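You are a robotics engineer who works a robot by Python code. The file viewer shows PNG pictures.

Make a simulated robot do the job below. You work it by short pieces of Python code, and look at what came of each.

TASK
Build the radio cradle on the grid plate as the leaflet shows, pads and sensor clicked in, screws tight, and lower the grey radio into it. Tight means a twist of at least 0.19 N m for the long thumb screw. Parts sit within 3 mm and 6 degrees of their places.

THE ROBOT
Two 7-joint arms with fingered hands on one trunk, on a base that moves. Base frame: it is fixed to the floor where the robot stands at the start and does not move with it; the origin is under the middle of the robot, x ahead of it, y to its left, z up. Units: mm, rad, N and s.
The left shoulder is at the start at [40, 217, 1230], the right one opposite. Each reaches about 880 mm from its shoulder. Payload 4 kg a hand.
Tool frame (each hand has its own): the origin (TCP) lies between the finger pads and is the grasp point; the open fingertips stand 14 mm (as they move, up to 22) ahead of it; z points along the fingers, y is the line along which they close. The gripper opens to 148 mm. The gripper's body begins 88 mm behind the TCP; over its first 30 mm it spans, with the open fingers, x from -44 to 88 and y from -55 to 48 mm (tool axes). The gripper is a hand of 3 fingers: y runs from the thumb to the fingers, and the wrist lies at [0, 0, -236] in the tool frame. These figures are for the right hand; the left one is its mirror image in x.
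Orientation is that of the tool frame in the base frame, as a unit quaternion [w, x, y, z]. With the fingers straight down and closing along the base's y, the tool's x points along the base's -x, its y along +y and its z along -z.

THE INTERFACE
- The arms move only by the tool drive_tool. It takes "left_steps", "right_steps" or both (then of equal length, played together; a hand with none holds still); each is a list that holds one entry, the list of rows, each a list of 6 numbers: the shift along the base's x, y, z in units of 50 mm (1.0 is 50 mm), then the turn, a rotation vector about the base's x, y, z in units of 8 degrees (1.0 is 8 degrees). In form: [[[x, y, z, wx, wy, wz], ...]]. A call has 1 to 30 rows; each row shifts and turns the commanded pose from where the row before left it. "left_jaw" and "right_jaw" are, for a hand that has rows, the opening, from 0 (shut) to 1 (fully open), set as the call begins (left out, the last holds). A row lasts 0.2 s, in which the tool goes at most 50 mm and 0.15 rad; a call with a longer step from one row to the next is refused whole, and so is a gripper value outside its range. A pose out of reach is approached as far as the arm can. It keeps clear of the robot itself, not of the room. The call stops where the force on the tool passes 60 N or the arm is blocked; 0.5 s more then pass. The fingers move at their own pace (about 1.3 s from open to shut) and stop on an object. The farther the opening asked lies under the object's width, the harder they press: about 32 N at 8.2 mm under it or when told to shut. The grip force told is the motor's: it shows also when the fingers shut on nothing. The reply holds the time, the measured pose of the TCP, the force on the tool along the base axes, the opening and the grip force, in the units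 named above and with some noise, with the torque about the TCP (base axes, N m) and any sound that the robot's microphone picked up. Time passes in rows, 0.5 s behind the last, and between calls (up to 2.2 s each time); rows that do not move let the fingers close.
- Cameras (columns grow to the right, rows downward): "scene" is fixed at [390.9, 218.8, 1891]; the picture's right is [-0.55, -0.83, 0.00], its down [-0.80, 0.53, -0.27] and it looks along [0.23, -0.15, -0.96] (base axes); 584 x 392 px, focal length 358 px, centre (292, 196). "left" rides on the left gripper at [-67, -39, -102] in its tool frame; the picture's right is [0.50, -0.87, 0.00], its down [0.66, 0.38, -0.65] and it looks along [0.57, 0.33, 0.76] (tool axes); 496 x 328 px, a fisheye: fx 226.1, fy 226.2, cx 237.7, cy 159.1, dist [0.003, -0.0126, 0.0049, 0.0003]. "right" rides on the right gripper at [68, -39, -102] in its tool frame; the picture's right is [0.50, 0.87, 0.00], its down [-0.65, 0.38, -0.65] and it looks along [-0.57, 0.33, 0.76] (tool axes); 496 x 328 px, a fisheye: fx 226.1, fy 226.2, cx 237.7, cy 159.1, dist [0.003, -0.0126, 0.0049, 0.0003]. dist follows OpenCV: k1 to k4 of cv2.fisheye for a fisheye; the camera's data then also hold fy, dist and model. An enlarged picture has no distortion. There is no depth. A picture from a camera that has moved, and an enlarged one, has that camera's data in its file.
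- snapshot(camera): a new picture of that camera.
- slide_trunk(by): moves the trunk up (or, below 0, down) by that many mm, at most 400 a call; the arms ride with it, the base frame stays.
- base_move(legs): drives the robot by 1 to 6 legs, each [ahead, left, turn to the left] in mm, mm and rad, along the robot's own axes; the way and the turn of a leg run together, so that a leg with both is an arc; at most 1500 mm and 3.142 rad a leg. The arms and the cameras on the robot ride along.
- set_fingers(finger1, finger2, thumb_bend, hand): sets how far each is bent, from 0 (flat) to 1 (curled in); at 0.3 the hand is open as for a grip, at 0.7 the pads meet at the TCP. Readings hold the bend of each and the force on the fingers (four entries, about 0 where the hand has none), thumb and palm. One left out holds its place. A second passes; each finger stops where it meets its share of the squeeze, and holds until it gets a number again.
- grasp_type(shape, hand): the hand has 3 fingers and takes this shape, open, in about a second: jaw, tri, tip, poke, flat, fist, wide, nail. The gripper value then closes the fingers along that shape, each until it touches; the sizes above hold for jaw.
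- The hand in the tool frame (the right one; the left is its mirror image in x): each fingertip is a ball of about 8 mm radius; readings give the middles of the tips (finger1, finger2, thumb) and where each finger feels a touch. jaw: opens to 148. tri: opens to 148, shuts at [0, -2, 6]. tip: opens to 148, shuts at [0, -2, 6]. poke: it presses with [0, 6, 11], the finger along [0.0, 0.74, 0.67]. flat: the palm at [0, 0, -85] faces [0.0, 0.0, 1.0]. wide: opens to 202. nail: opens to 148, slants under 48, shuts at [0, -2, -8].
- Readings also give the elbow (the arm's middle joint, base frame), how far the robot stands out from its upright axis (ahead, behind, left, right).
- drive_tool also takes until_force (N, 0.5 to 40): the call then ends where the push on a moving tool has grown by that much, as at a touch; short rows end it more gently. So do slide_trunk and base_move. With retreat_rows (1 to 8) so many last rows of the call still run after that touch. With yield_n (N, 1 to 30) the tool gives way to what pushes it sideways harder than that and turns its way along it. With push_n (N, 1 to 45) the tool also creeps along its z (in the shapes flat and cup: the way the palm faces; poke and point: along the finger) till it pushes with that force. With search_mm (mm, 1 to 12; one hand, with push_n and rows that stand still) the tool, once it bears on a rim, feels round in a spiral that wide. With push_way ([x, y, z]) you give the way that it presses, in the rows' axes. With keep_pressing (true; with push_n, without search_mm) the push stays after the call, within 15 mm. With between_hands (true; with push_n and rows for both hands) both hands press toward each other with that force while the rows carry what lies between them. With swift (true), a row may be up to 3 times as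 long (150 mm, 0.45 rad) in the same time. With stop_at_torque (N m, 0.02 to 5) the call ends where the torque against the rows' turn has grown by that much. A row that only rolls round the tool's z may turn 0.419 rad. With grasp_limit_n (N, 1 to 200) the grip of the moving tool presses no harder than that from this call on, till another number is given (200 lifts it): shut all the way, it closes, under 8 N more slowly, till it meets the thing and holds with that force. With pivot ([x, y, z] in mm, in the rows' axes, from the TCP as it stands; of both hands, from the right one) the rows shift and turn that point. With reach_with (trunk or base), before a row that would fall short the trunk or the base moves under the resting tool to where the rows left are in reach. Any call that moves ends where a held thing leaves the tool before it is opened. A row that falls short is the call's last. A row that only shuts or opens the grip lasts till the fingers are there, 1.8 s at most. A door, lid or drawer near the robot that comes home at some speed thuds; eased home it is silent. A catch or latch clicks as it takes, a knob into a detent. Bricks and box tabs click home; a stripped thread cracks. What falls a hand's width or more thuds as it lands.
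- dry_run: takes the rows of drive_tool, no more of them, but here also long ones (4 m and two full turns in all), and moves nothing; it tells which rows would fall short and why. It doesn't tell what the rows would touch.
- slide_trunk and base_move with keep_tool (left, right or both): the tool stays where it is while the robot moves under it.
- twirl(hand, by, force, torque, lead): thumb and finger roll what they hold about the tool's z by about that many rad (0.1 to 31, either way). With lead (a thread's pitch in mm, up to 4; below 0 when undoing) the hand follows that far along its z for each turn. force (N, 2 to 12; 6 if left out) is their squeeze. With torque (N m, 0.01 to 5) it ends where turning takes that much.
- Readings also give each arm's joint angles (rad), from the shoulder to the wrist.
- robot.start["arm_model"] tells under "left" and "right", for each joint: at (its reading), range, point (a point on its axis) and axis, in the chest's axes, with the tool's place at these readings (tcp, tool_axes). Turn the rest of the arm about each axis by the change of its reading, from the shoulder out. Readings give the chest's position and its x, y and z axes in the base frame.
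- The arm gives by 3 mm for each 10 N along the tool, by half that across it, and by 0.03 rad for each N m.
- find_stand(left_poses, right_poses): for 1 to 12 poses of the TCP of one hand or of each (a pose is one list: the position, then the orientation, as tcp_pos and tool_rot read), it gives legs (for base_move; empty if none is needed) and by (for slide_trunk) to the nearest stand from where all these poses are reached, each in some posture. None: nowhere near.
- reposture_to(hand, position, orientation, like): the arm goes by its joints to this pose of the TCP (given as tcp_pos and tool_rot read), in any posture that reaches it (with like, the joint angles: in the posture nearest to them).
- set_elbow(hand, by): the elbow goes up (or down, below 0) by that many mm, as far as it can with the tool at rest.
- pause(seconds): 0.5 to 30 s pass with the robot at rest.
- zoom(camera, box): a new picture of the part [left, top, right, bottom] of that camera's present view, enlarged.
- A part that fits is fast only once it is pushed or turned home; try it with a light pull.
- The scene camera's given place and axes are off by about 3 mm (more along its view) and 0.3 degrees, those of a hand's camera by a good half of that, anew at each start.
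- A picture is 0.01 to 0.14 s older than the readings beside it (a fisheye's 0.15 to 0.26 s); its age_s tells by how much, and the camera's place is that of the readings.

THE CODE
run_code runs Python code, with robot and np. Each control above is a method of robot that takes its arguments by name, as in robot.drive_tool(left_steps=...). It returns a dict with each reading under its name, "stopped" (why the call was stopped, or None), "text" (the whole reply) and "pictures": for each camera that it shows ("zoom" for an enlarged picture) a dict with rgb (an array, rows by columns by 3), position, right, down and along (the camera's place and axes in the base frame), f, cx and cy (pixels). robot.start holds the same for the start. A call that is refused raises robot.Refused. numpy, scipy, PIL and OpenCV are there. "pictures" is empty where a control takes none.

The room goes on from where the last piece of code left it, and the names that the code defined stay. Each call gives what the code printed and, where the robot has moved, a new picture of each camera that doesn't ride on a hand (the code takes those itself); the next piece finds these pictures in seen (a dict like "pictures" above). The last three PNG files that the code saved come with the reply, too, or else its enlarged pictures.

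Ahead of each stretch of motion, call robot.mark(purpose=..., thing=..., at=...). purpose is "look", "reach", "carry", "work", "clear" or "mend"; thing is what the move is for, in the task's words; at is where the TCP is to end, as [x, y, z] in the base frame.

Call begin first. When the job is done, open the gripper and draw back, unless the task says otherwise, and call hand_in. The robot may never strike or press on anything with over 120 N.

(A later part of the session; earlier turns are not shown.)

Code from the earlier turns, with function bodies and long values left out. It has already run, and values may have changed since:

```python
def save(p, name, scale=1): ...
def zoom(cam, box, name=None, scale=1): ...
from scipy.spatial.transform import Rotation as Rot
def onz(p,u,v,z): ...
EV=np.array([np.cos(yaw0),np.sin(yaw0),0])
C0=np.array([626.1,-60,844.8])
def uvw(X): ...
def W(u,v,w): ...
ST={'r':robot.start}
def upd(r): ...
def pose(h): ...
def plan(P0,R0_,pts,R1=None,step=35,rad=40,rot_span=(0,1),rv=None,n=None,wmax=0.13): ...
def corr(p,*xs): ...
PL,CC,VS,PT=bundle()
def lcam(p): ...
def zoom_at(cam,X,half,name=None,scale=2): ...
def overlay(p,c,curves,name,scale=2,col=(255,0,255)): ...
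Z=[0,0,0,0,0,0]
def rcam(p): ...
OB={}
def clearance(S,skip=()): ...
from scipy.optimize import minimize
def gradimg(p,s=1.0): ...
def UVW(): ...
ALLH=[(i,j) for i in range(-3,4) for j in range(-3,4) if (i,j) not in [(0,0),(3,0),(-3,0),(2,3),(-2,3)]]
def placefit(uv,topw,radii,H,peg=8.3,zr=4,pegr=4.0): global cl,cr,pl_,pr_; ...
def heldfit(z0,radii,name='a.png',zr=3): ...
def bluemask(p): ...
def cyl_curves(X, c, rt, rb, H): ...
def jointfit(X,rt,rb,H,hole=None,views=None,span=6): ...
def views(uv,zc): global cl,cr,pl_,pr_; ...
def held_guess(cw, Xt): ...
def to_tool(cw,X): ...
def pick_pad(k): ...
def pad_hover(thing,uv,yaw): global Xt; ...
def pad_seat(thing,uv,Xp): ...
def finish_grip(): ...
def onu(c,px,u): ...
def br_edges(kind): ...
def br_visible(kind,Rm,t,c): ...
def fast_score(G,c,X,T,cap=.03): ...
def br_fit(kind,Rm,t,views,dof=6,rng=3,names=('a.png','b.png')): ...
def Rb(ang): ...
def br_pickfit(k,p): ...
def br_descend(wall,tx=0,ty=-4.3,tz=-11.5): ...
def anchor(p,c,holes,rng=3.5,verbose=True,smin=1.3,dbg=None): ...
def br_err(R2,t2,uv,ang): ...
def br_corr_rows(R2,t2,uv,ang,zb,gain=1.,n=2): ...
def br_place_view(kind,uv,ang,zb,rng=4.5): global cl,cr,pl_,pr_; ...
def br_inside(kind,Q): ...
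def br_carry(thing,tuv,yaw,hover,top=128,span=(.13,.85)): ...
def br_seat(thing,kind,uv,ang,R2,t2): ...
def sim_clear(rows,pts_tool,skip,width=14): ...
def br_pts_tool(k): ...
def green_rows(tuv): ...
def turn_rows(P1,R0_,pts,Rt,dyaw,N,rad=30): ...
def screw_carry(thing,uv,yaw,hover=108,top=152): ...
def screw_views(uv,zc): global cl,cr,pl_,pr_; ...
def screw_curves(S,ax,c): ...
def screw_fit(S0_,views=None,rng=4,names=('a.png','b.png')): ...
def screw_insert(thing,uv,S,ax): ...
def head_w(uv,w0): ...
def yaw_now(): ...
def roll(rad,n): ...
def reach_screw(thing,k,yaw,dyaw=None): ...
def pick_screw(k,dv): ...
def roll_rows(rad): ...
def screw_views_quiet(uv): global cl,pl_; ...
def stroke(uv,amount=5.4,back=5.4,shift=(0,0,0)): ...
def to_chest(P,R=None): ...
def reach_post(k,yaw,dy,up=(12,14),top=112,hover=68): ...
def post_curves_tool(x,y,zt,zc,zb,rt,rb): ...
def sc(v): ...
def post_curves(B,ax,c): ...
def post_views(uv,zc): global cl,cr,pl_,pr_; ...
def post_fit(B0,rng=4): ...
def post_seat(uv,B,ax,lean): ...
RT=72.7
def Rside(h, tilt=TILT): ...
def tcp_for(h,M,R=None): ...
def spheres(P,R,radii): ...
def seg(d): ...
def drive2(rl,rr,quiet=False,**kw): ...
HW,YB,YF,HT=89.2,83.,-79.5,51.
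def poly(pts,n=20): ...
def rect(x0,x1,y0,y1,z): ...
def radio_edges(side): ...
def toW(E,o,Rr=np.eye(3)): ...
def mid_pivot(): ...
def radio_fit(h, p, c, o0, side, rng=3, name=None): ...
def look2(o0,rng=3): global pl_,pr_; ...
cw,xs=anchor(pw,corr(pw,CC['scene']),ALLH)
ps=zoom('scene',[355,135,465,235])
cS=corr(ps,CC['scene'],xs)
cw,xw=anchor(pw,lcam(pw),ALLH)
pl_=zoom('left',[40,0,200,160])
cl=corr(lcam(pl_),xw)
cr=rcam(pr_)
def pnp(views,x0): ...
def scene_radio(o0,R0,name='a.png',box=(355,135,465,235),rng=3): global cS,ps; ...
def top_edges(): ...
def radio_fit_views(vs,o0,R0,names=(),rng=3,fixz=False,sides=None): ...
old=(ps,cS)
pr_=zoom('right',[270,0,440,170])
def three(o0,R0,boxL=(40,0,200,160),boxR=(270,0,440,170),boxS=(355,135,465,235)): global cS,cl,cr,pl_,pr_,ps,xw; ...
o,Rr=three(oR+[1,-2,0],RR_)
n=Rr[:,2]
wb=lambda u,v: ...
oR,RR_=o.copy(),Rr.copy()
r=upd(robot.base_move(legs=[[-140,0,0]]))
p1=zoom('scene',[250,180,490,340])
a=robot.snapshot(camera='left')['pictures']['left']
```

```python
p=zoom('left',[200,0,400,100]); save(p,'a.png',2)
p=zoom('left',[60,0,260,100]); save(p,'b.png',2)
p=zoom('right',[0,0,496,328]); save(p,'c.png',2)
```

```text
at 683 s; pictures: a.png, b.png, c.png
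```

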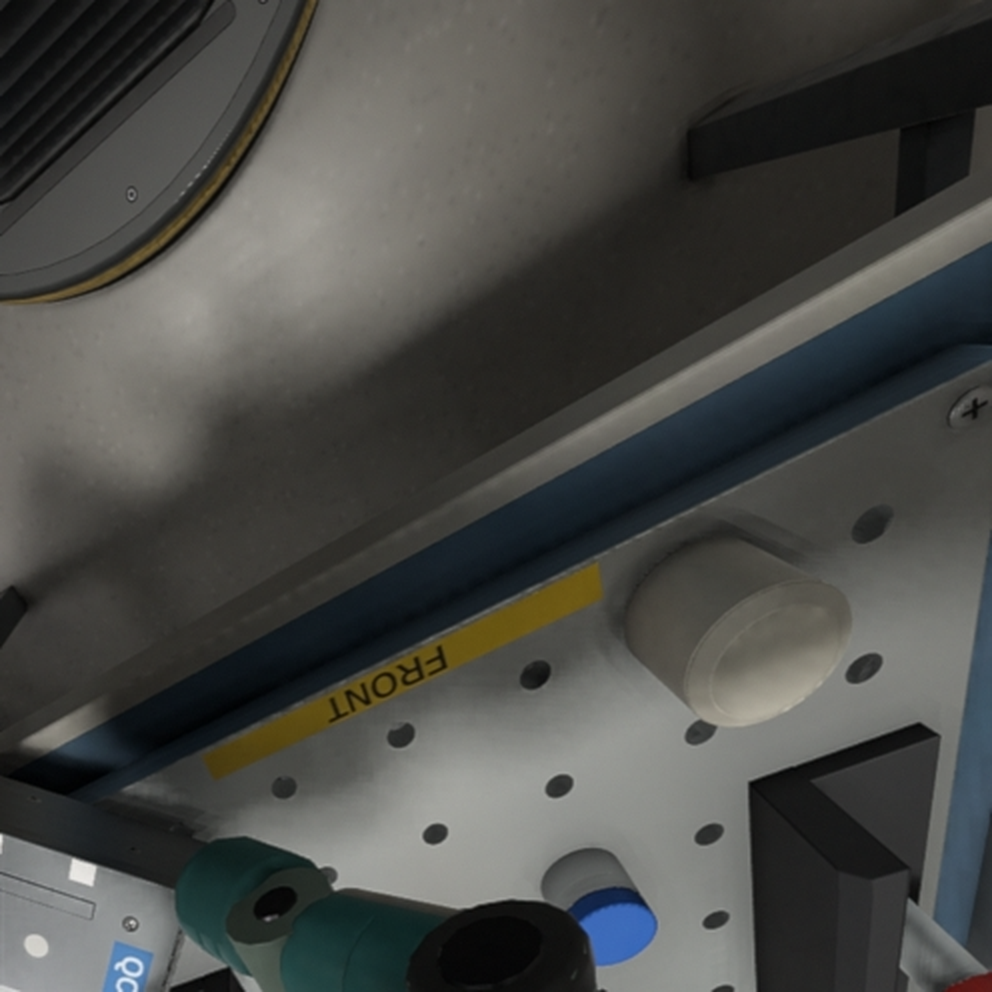

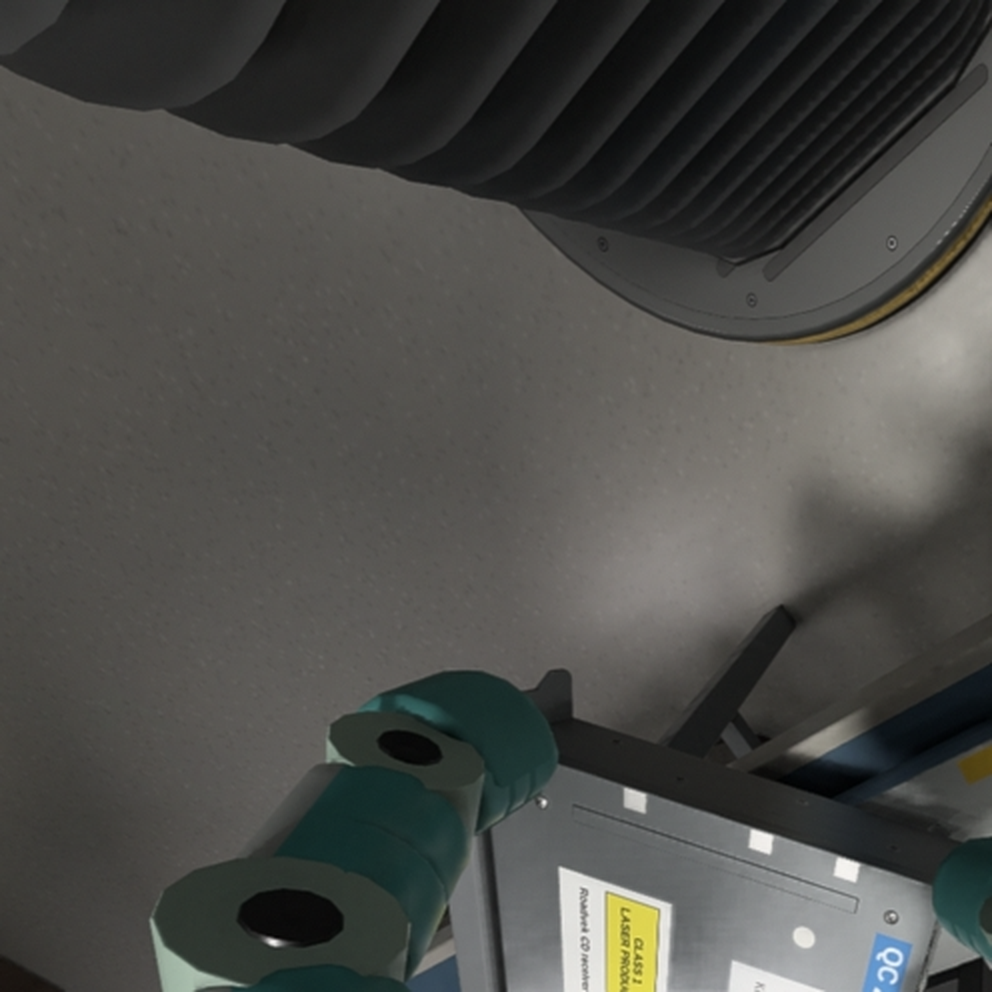

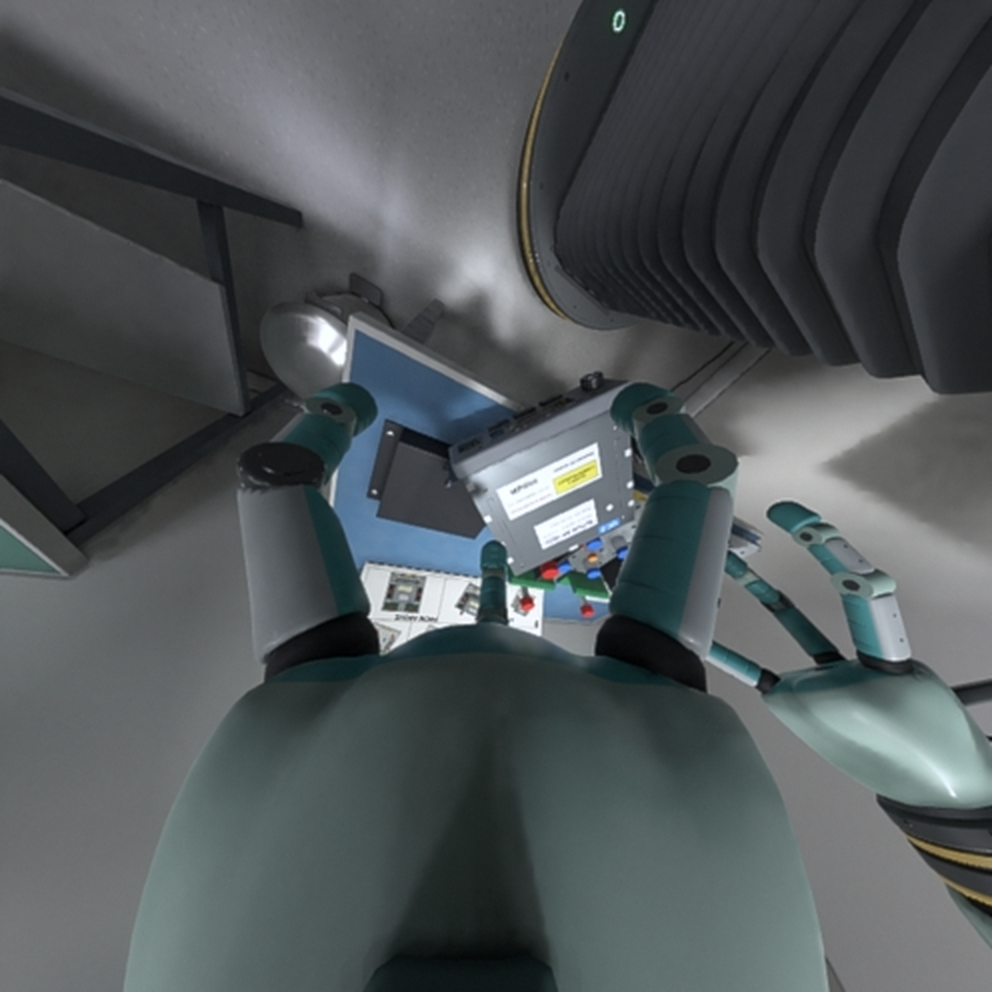

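```python
p=zoom('scene',[100,200,340,392]); save(p,'a.png',2)
p=zoom('scene',[400,100,584,300]); save(p,'b.png',2)
b=robot.snapshot(camera='right')['pictures']['right']; save(b,'c.png',2)
```

```text
at 683 s; pictures: a.png, b.png, c.png
```

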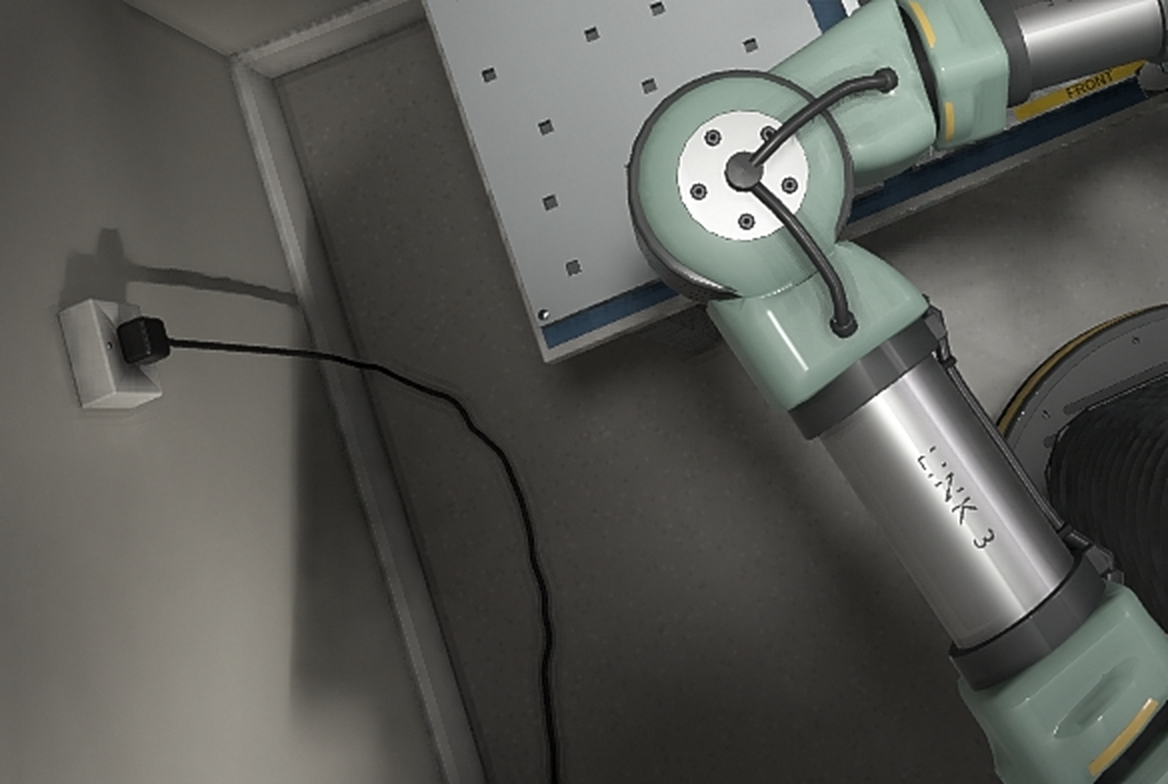

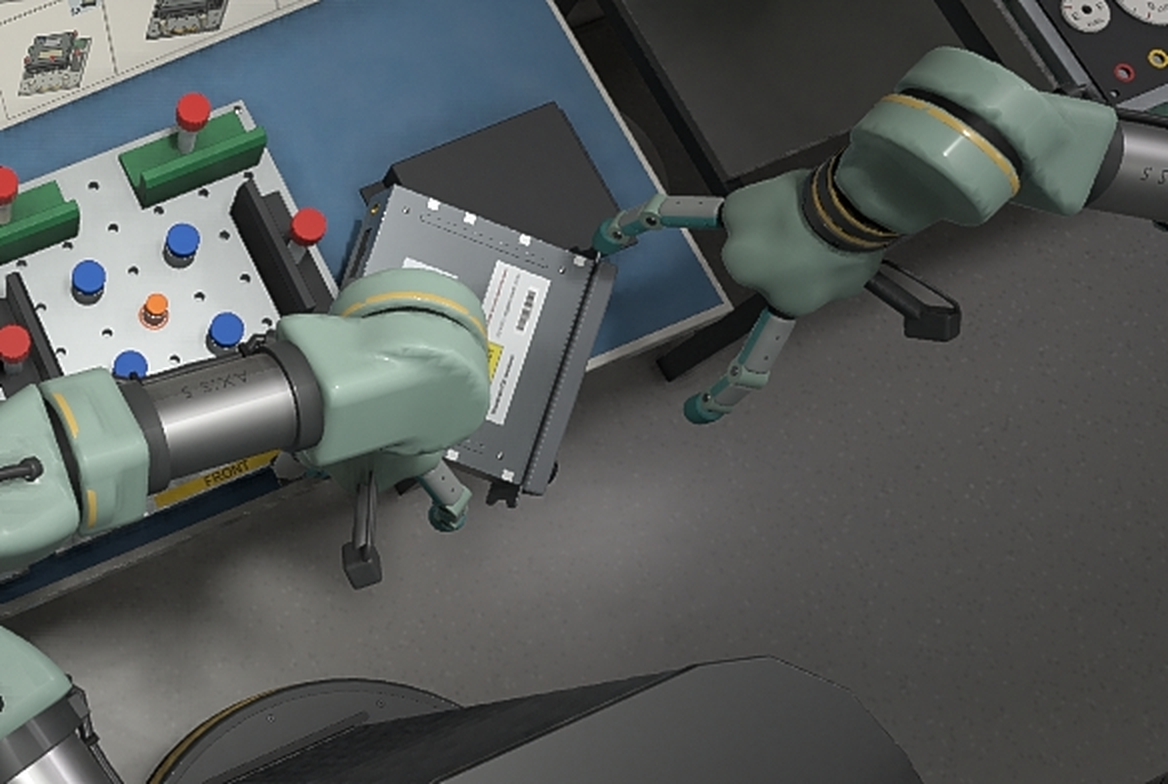

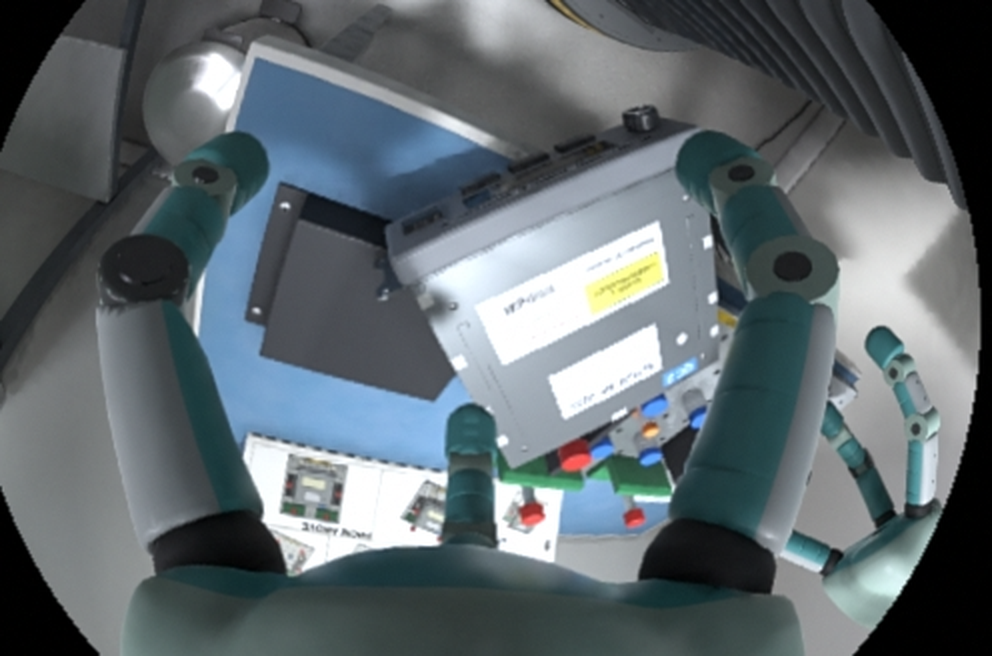

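```python
def Rloc(h,t):
    t=np.radians(t); s=1 if h=='left' else -1
    z=np.array([s*np.sin(t),0,-np.cos(t)]); y=np.array([s*np.cos(t),0,np.sin(t)]); return np.c_[np.cross(y,z),y,z]
def hand_on(h,o,Rr,gap=0,z=28,t=12,y=-1.5):
    s=1 if h=='left' else -1; R=UVW().T@Rr@Rloc(h,t)
    M=C0+(o+Rr@np.array([-s*(HW+8+gap),y,z]))@UVW()
    return M-R@np.array([0,RT/2,6.]),R
OB['stand']=[('b',300,-25,0,-74,74,-64,64,13.5)]; OB['plate']=[('b',0,0,0,-143,143,-143,143,0)]; OB['table']=[('b',0,50,0,-437,437,-222,222,-18)]; OB.pop('post1',None)
RAD={'left':(RT,RT,15),'right':(RT,RT,RT)}
for h in('left','right'):
    for g,z in((8,80),(8,28),(0,28)):
        P,R=hand_on(h,oR,RR_,g,z); print(h,g,z,uvw(P).round(1),clearance(spheres(P,R,RAD[h])),'wrist',uvw(P-236*R[:,2]).round(0))
from scipy.spatial.transform import Slerp
botpts=np.array([[x,y,0.] for x in np.linspace(-89,89,25) for y in np.linspace(-100,83,25)]+[[s*107,-81,0] for s in(-1,1)])
def radio_clear(o,Rr,skip=()):
    X=botpts@Rr.T+o; return clearance(np.c_[X,np.zeros(len(X))],skip)
oF=np.array([313,-42,22.]); c_r=np.array([0,-1.5,28.])
def radio_path(f):
    c0=oR+RR_@c_r; c1=oF+c_r
    e=Rot.from_matrix(RR_).as_euler('ZYX')
    sm=lambda a,b:np.clip((f-a)/(b-a),0,1)
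    Rr=Rot.from_euler('ZYX',[e[0]*(1-sm(.25,1)),e[1]*(1-sm(.05,.45)),e[2]*(1-sm(.05,.45))]).as_matrix()
    c=c0+(c1-c0)*[sm(.05,.9),sm(.05,1),sm(0,.2)]
    return c-Rr@c_r,Rr
for f in np.linspace(0,1,15):
    o,Rr=radio_path(f); print(round(f,2),o.round(0),radio_clear(o,Rr),[clearance(spheres(*hand_on(h,o,Rr),RAD[h])) for h in('left','right')])
print(clearance(spheres(*hand_on('left',oF-[0,0,9],np.eye(3),8),RAD['left'])))
```

```text
left 8 80 [  97.8 -228.3   56.5] (np.float64(69.9), 'plate') wrist [  64. -324.  270.]
left 8 28 [  98.1 -214.8    6.3] (np.float64(18.0), 'plate') wrist [  64. -310.  219.]
left 0 28 [ 103.4 -209.     7.8] (np.float64(19.2), 'plate') wrist [  69. -304.  221.]
right 8 80 [285.7 -22.9 112.9] (np.float64(74.5), 'stand') wrist [317. -47. 346.]
right 8 28 [286.1  -9.4  62.6] (np.float64(24.3), 'stand') wrist [317. -34. 295.]
right 0 28 [280.8 -15.2  61.1] (np.float64(22.7), 'stand') wrist [312. -40. 294.]
0.0 [ 191. -104.    9.] (np.float64(0.0), 'plate') [(np.float64(19.2), 'plate'), (np.float64(22.7), 'stand')]
0.07 [ 194. -103.   14.] (np.float64(3.4), 'plate') [(np.float64(24.6), 'plate'), (np.float64(27.2), 'stand')]
0.14 [204. -99.  19.] (np.float64(7.6), 'stand') [(np.float64(31.2), 'plate'), (np.float64(30.6), 'stand')]
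0.21 [214. -95.  22.] (np.float64(9.9), 'stand') [(np.float64(36.7), 'plate'), (np.float64(32.0), 'stand')]
0.29 [225. -91.  22.] (np.float64(9.2), 'stand') [(np.float64(38.2), 'plate'), (np.float64(24.7), 'stand')]
0.36 [235. -87.  22.] (np.float64(8.6), 'stand') [(np.float64(39.7), 'plate'), (np.float64(20.9), 'stand')]
0.43 [245. -83.  22.] (np.float64(8.4), 'stand') [(np.float64(34.8), 'blk2'), (np.float64(28.6), 'stand')]
0.5 [255. -79.  22.] (np.float64(8.5), 'stand') [(np.float64(32.4), 'blk2'), (np.float64(28.1), 'stand')]
0.57 [266. -73.  22.] (np.float64(8.5), 'stand') [(np.float64(30.5), 'plate'), (np.float64(28.1), 'stand')]
0.64 [276. -68.  22.] (np.float64(8.5), 'stand') [(np.float64(30.5), 'plate'), (np.float64(28.1), 'stand')]
0.71 [286. -63.  22.] (np.float64(8.5), 'stand') [(np.float64(30.5), 'plate'), (np.float64(28.1), 'stand')]
0.79 [296. -58.  22.] (np.float64(8.5), 'stand') [(np.float64(31.4), 'plate'), (np.float64(28.2), 'stand')]
0.86 [307. -52.  22.] (np.float64(8.5), 'stand') [(np.float64(23.7), 'blk2'), (np.float64(32.3), 'stand')]
0.93 [313. -47.  22.] (np.float64(8.5), 'stand') [(np.float64(14.8), 'blk2'), (np.float64(38.8), 'stand')]
1.0 [313. -42.  22.] (np.float64(8.5), 'stand') [(np.float64(13.2), 'blk2'), (np.float64(42.4), 'stand')]
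(np.float64(1.4), 'blk2')
at 683 s; pictures: none, as the robot has not moved
```

```python
def row_between(Pa,Ra,Pb,Rb): return [*((Pb-Pa)/50),*(Rot.from_matrix(Rb@Ra.T).as_rotvec()/np.radians(8))]
def approach(t=12,up=45):
    out={}
    for h in('left','right'):
        P0,R0_=pose(h); P,R=hand_on(h,oR,RR_,9,28,t); H=P+[0,0,up]; Hu=uvw(H); Pu=uvw(P0)
        out[h]=(P0,R0_,[W(Hu[0],Hu[1],Pu[2]),H],R,P)
    n=max(len(plan(a,b,c,d,rad=40,rot_span=(0,.85))) for a,b,c,d,_ in out.values())
    return {h:plan(a,b,c,d,rad=40,rot_span=(0,.85),n=n) for h,(a,b,c,d,_) in out.items()},out
for t in (12,9):
    rows,out=approach(t); ex={}
    for h in('left','right'):
        P,R=out[h][4],out[h][3]; e=[row_between(P+[0,0,45],R,P,R)]
        for f in np.linspace(0,1,9):
            P2,R2=hand_on(h,*radio_path(f),t=t); e.append(row_between(P,R,P2,R2)); P,R=P2,R2
        ex[h]=[list(map(float,x)) for x in rows[h]+e]
    print(t,len(rows['left']),robot.dry_run(left_steps=[ex['left']],right_steps=[ex['right']])['text'])
```

```text
12 11 every row is in reach
left fingertips at the last pose, as now bent (base frame): [[489.0, -251.0, 890.0], [612.0, -275.0, 889.0], [560.0, -213.0, 879.0]]
right fingertips at the last pose, as now bent (base frame): [[454.0, -443.0, 889.0], [578.0, -467.0, 888.0], [495.0, -560.0, 866.0]]
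9 11 every row is in reach
left fingertips at the last pose, as now bent (base frame): [[489.0, -251.0, 890.0], [612.0, -275.0, 889.0], [560.0, -212.0, 881.0]]
right fingertips at the last pose, as now bent (base frame): [[454.0, -443.0, 889.0], [578.0, -467.0, 888.0], [495.0, -561.0, 872.0]]
at 683 s; pictures: scene
```

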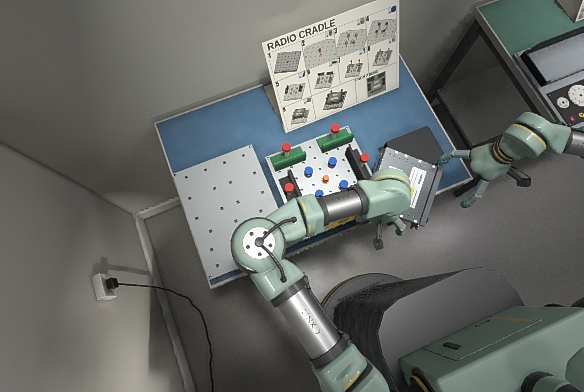

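```python
TL_=10.
out={}
for h in('left','right'):
    P0,R0_=pose(h); P,R=hand_on(h,oR,RR_,9+(6 if h=='left' else -4),28,TL_); H=P+[0,0,45]; Hu=uvw(H); Pu=uvw(P0)
    out[h]=(P0,R0_,[W(Hu[0],Hu[1],Pu[2]),H],R)
n=max(len(plan(*v,rad=40,rot_span=(0,.85),step=30)) for v in out.values())
rows={h:plan(*v,rad=40,rot_span=(0,.85),n=n) for h,v in out.items()}
def radio_dist(S,o,Rr):
    q=(S[:,:3]-o)@Rr; d=np.maximum(np.abs(q-[0,-9,25.5])-[90,92,25.5],0); e=np.maximum(np.abs(q-[0,-81,25.5])-[107,1.5,25.5],0)
    return round(float((np.minimum(np.linalg.norm(d,axis=1),np.linalg.norm(e,axis=1))-S[:,3]).min()),1)
for h in rows:
    P,R=pose(h); ds=[]
    for x in rows[h]:
        P=P+np.array(x[:3])*50; R=Rot.from_rotvec(np.array(x[3:])*np.radians(8)).as_matrix()@R; ds.append(radio_dist(spheres(P,R,RAD[h]),oR,RR_))
    print(h,ds); assert min(ds)>8
robot.mark(purpose='mend',thing='grey radio',at=hand_on('left',oR,RR_,0,28,TL_)[0].tolist())
r=drive2(rows['left']+[Z]*2,rows['right']+[Z]*2)
def look3(o0,R0,rng=3):
    global pl_,pr_,cl,cr
    pl_=zoom_at('left',W(*(o0+R0@[-70,0,30])),105); pr_=zoom_at('right',W(*(o0+R0@[70,0,30])),105); cl=lcam(pl_); cr=rcam(pr_); res={}
    for h,p,c,s,nm in(('left',pl_,cl,-1,'a.png'),('right',pr_,cr,1,'b.png')):
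        o,Rr=radio_fit_views([(p,c)],o0,R0,names=[nm],rng=rng,sides=[s]); P,R=pose(h)
        tips=np.array([Rr.T@(uvw(P+R@np.array(t))-o) for t in ST['r'][h+'_fingertips'][:2]]); print('  ',h,'tips on radio',tips.round(1).tolist()); res[h]=(o,Rr,tips)
    return res
res=look3(oR,RR_,4.5)
```

```text
left [72.4, 75.5, 79.6, 82.0, 76.8, 65.7, 53.3, 41.5, 31.5, 21.9, 15.5]
right [66.9, 65.1, 62.8, 60.3, 57.9, 55.6, 53.7, 50.6, 42.9, 29.9, 20.3]
left uvw [  92.89 -219.96   51.13] F [ 0.84 -0.14 -0.3 ] T [ 0.   -0.01  0.01] ff [0.0, 0.0, 0.0, 0.1, 0.0, 0.0] tips [[-63.4, 36.4, 6.6], [63.0, 36.6, 5.6], [-0.4, -16.2, 6.0]]
right uvw [284.36  -8.1  107.93] F [0.35 0.27 0.6 ] T [-0.04  0.01  0.  ] ff [0.1, 0.1, 0.0, 0.0, 0.0, 0.0] tips [[62.8, 36.9, 6.3], [-63.1, 37.3, 6.4], [0.1, -71.9, 5.8]]
t 686.3 None
   > left_mean force: [0.25, 0.05, 0.3]
   > right_mean force: [0.13, -0.23, -0.14]
radio origin [ 189.7 -104.2    8.4] yaw,pitch,roll [ 47.46 -11.82  10.41] score 2.43
   left tips on radio [[-102.2, -57.3, 73.3], [-101.5, 69.1, 72.4]]
radio origin [ 188.3 -104.4   10.5] yaw,pitch,roll [ 47.4  -10.94  10.67] score 2.21
   right tips on radio [[114.6, -55.3, 70.5], [114.0, 70.6, 68.8]]
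at 686 s; pictures: scene, a.png, b.png
```

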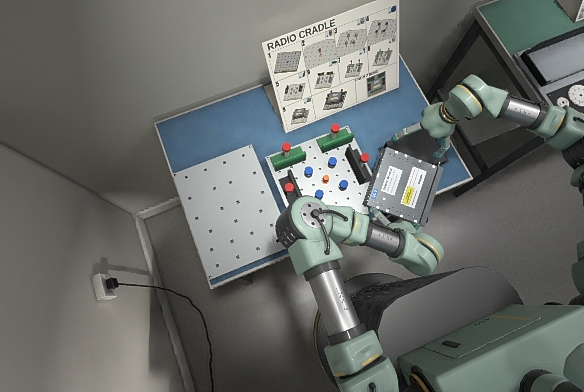

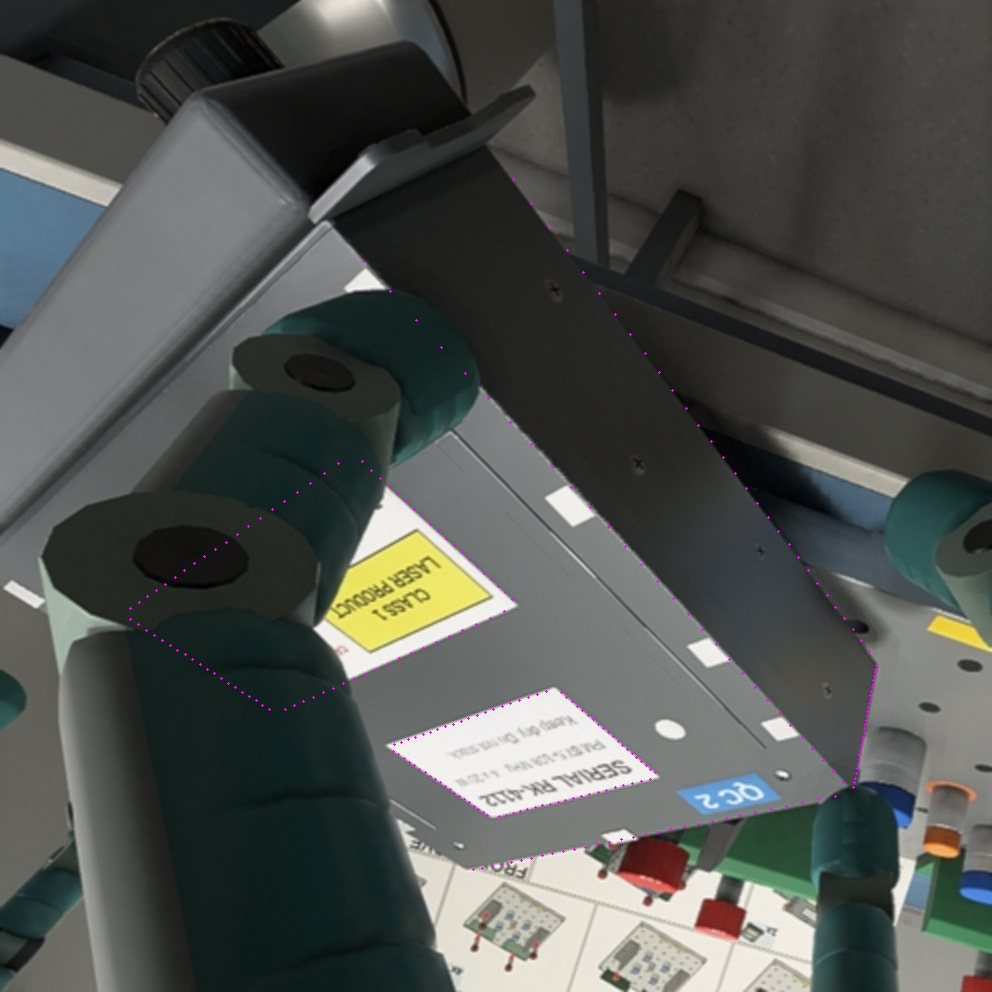

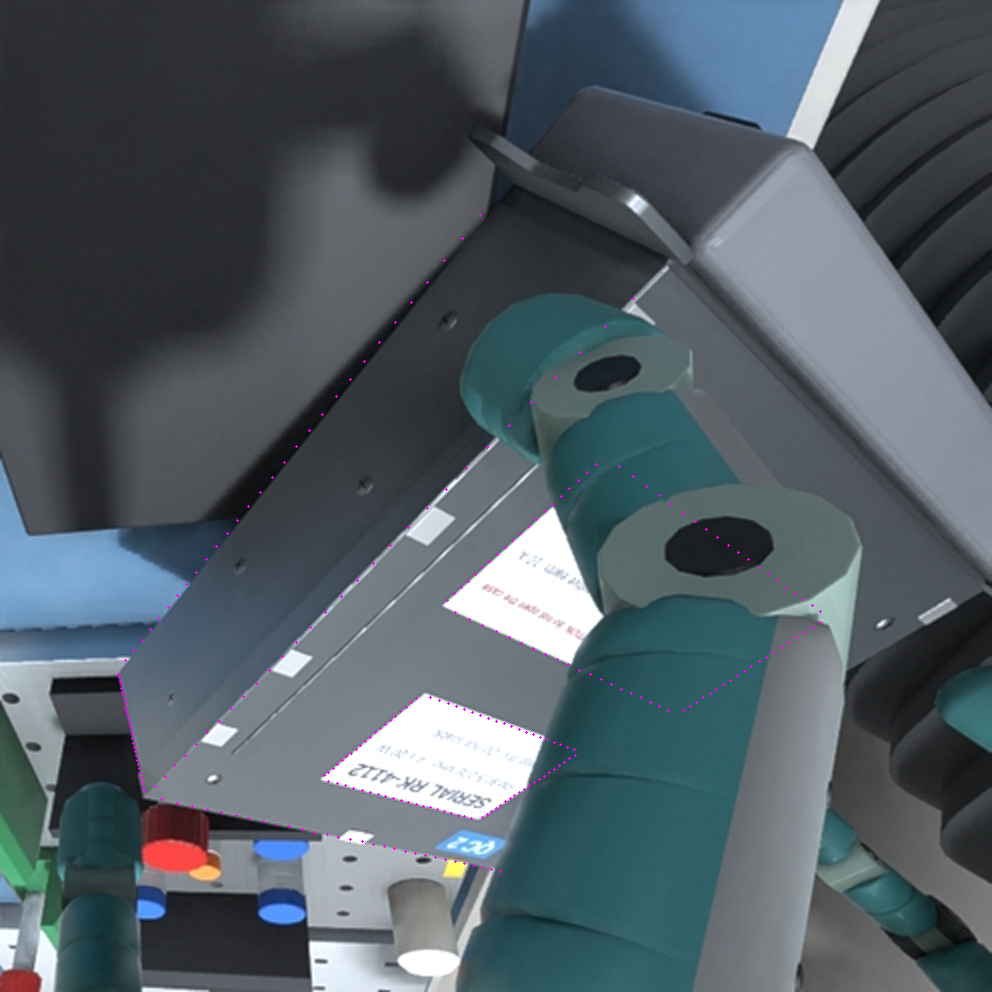

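```python
def bright(p,g=.55):
    q=dict(p); q['rgb']=(255*(p['rgb']/255.)**g).astype(np.uint8); return q
a=robot.snapshot(camera='left')['pictures']['left']; save(bright(a),'a.png',2)
p=zoom('left',[190,0,390,130]); save(bright(p),'b.png',2)
p=zoom('left',[300,0,496,150]); save(bright(p),'c.png',2); print(uvw(p['position']))
```

```text
[ 104.94 -327.93  118.93]
at 686 s; pictures: a.png, b.png, c.png
```

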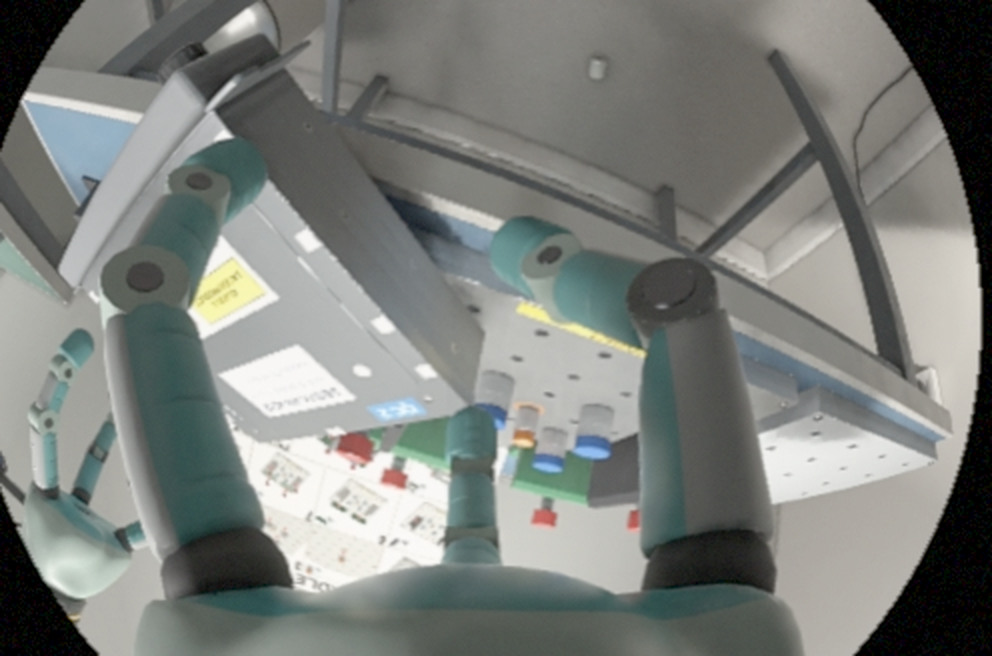

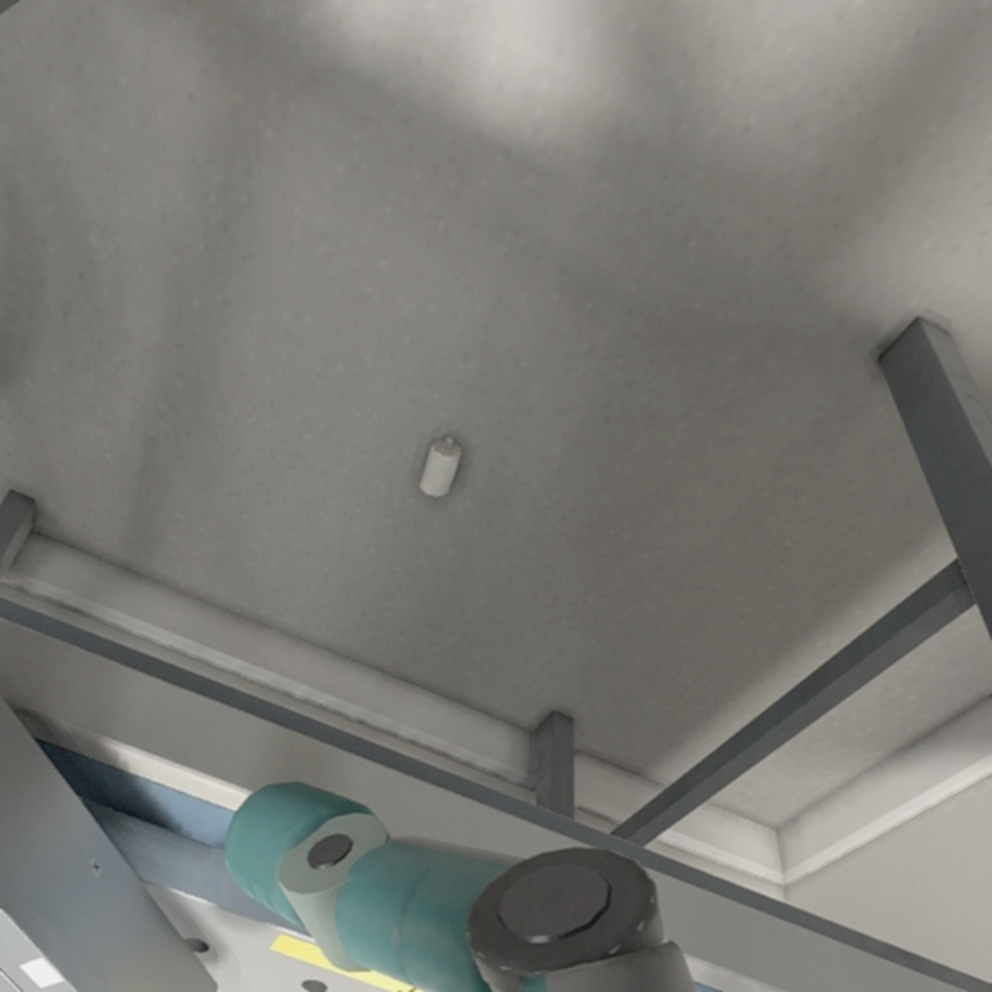

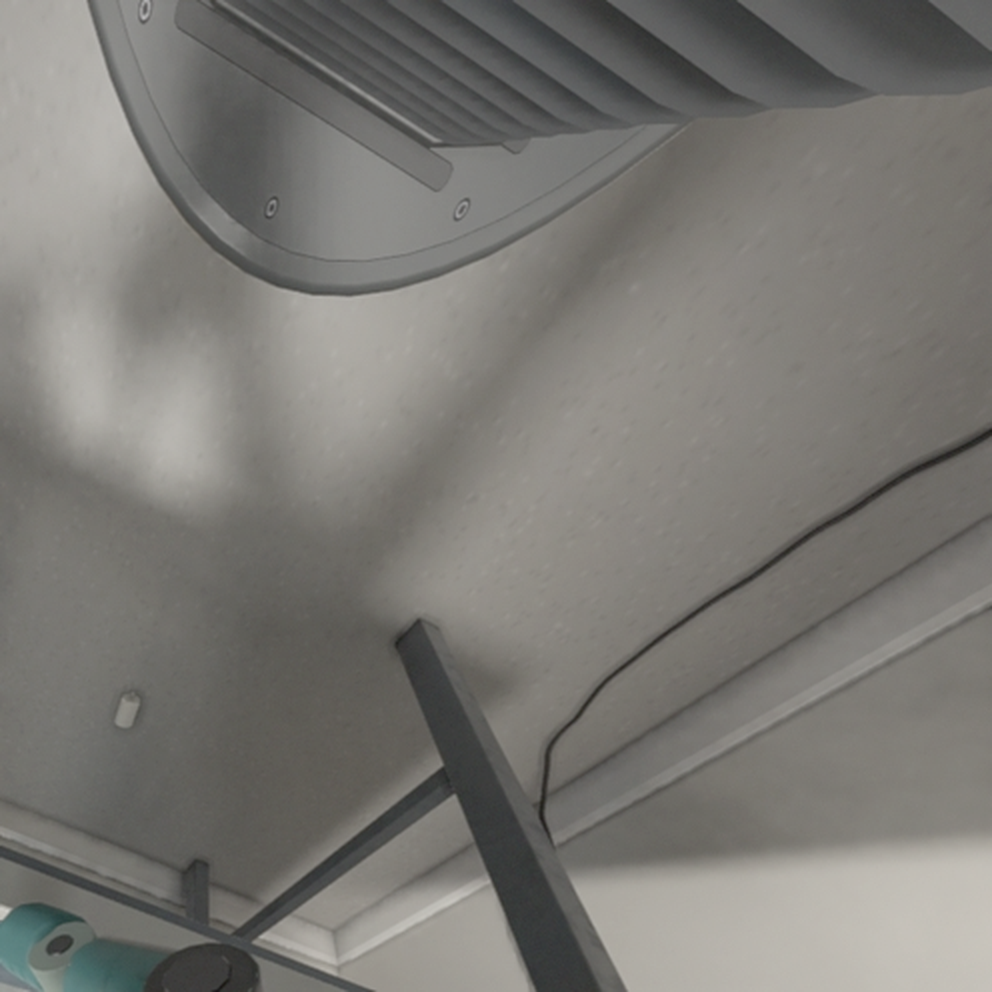

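```python
UP=zoom('left',[190,0,390,130]); cU=lcam(UP); UP2=zoom('left',[100,0,300,130]); cU2=lcam(UP2); save(bright(UP2),'b.png',2)
print('post',uvw(onz(cU,441/2,466/2,16.6)),onz(cU,441/2,466/2,16.6))
for n,(a,b) in {'legFL':(880,358),'legFL2':(920,318),'legBL':(572,720),'legBR':(35,498),'wall':(300,622),'corner':(777,828)}.items(): print(n,uvw(onz(cU,a/2,b/2,0)).round(0))
Xp=onz(cU,441/2,466/2,16.6)
UZ=zoom_at('left',Xp,16); cZ=lcam(UZ); save(bright(UZ),'a.png',2)
```

```text
post [ -70.15  115.08 -823.07] [759.44 -12.61  16.6 ]
legFL [-388. -107. -840.]
legFL2 [-390. -140. -840.]
legBL [-420.  357. -840.]
legBR [ 388.  353. -840.]
wall [  -1.  376. -840.]
corner [-811.  396. -840.]
at 686 s; pictures: b.png, a.png
```

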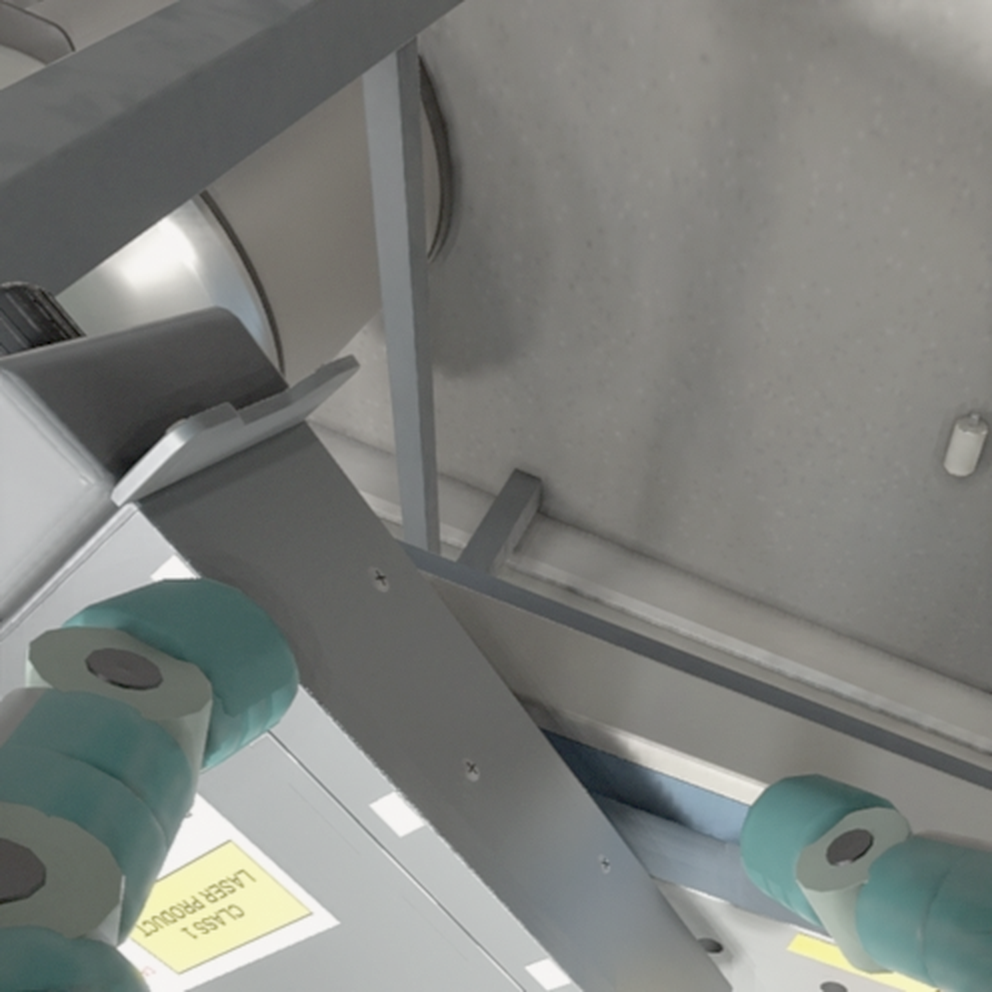

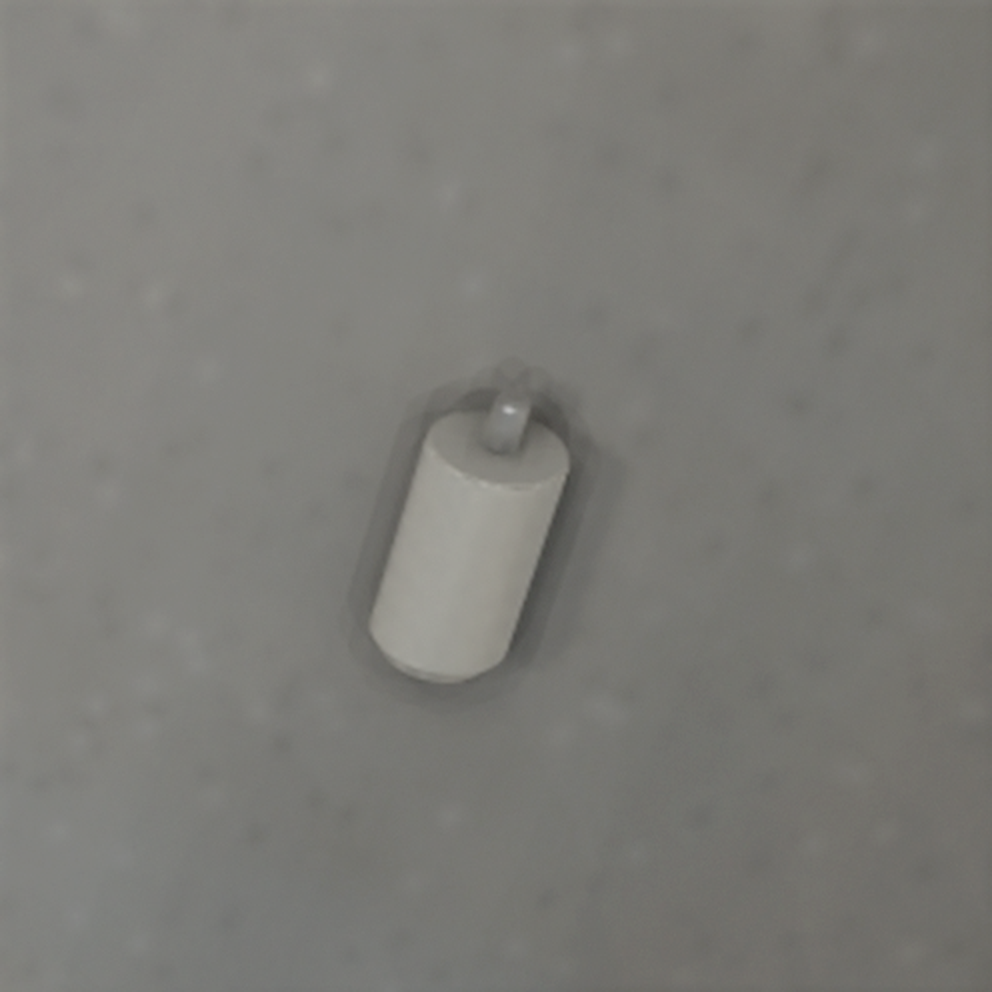

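```python
def rrow(d,Rr=None): 
    Rr=RR_ if Rr is None else Rr
    return [*((Rr@np.array(d,float))@UVW()/50),0,0,0]
rl=[rrow(d) for d in((-2,-2.5,-9),(-1,-2.5,-12),(0,-1.5,-12),(1,0,-8),(3,0,-4),(3,0,0),(0,0,0))]
rr=[rrow(d) for d in((-4,-3.5,-9),(-3.5,-3,-11),(-1.5,-1.5,-11),(-.5,0,-7),(-1,0,-3.5),(-2,0,0),(-2,0,0))]
r=drive2(rl,rr,until_force=6)
res=look3(oR,RR_,3)
```

```text
left uvw [  99.76 -208.05    7.83] F [ 0.12 -0.08 -0.1 ] T [ 0.02 -0.03  0.  ] ff [0.0, 0.0, 0.0, 0.0, 0.0, 0.0] tips [[-63.4, 36.4, 6.6], [63.0, 36.6, 5.6], [-0.4, -16.2, 6.0]]
right uvw [280.08 -13.4   63.23] F [-0.2  -0.55  0.6 ] T [ 0.   -0.02 -0.01] ff [0.0, 0.0, 0.0, 0.0, 0.0, 0.0] tips [[62.8, 36.9, 6.3], [-63.1, 37.3, 6.4], [0.1, -71.9, 5.8]]
t 689.0 None
radio origin [ 191.2 -101.1   10.1] yaw,pitch,roll [ 46.55 -12.01  10.54] score 1.59
   left tips on radio [[-100.3, -65.2, 28.1], [-101.5, 61.2, 27.3]]
radio origin [ 186.7 -106.4    8.1] yaw,pitch,roll [ 46.99 -10.53  11.07] score 1.57
   right tips on radio [[102.7, -62.1, 31.5], [101.1, 63.7, 29.0]]
at 689 s; pictures: scene, a.png, b.png
```

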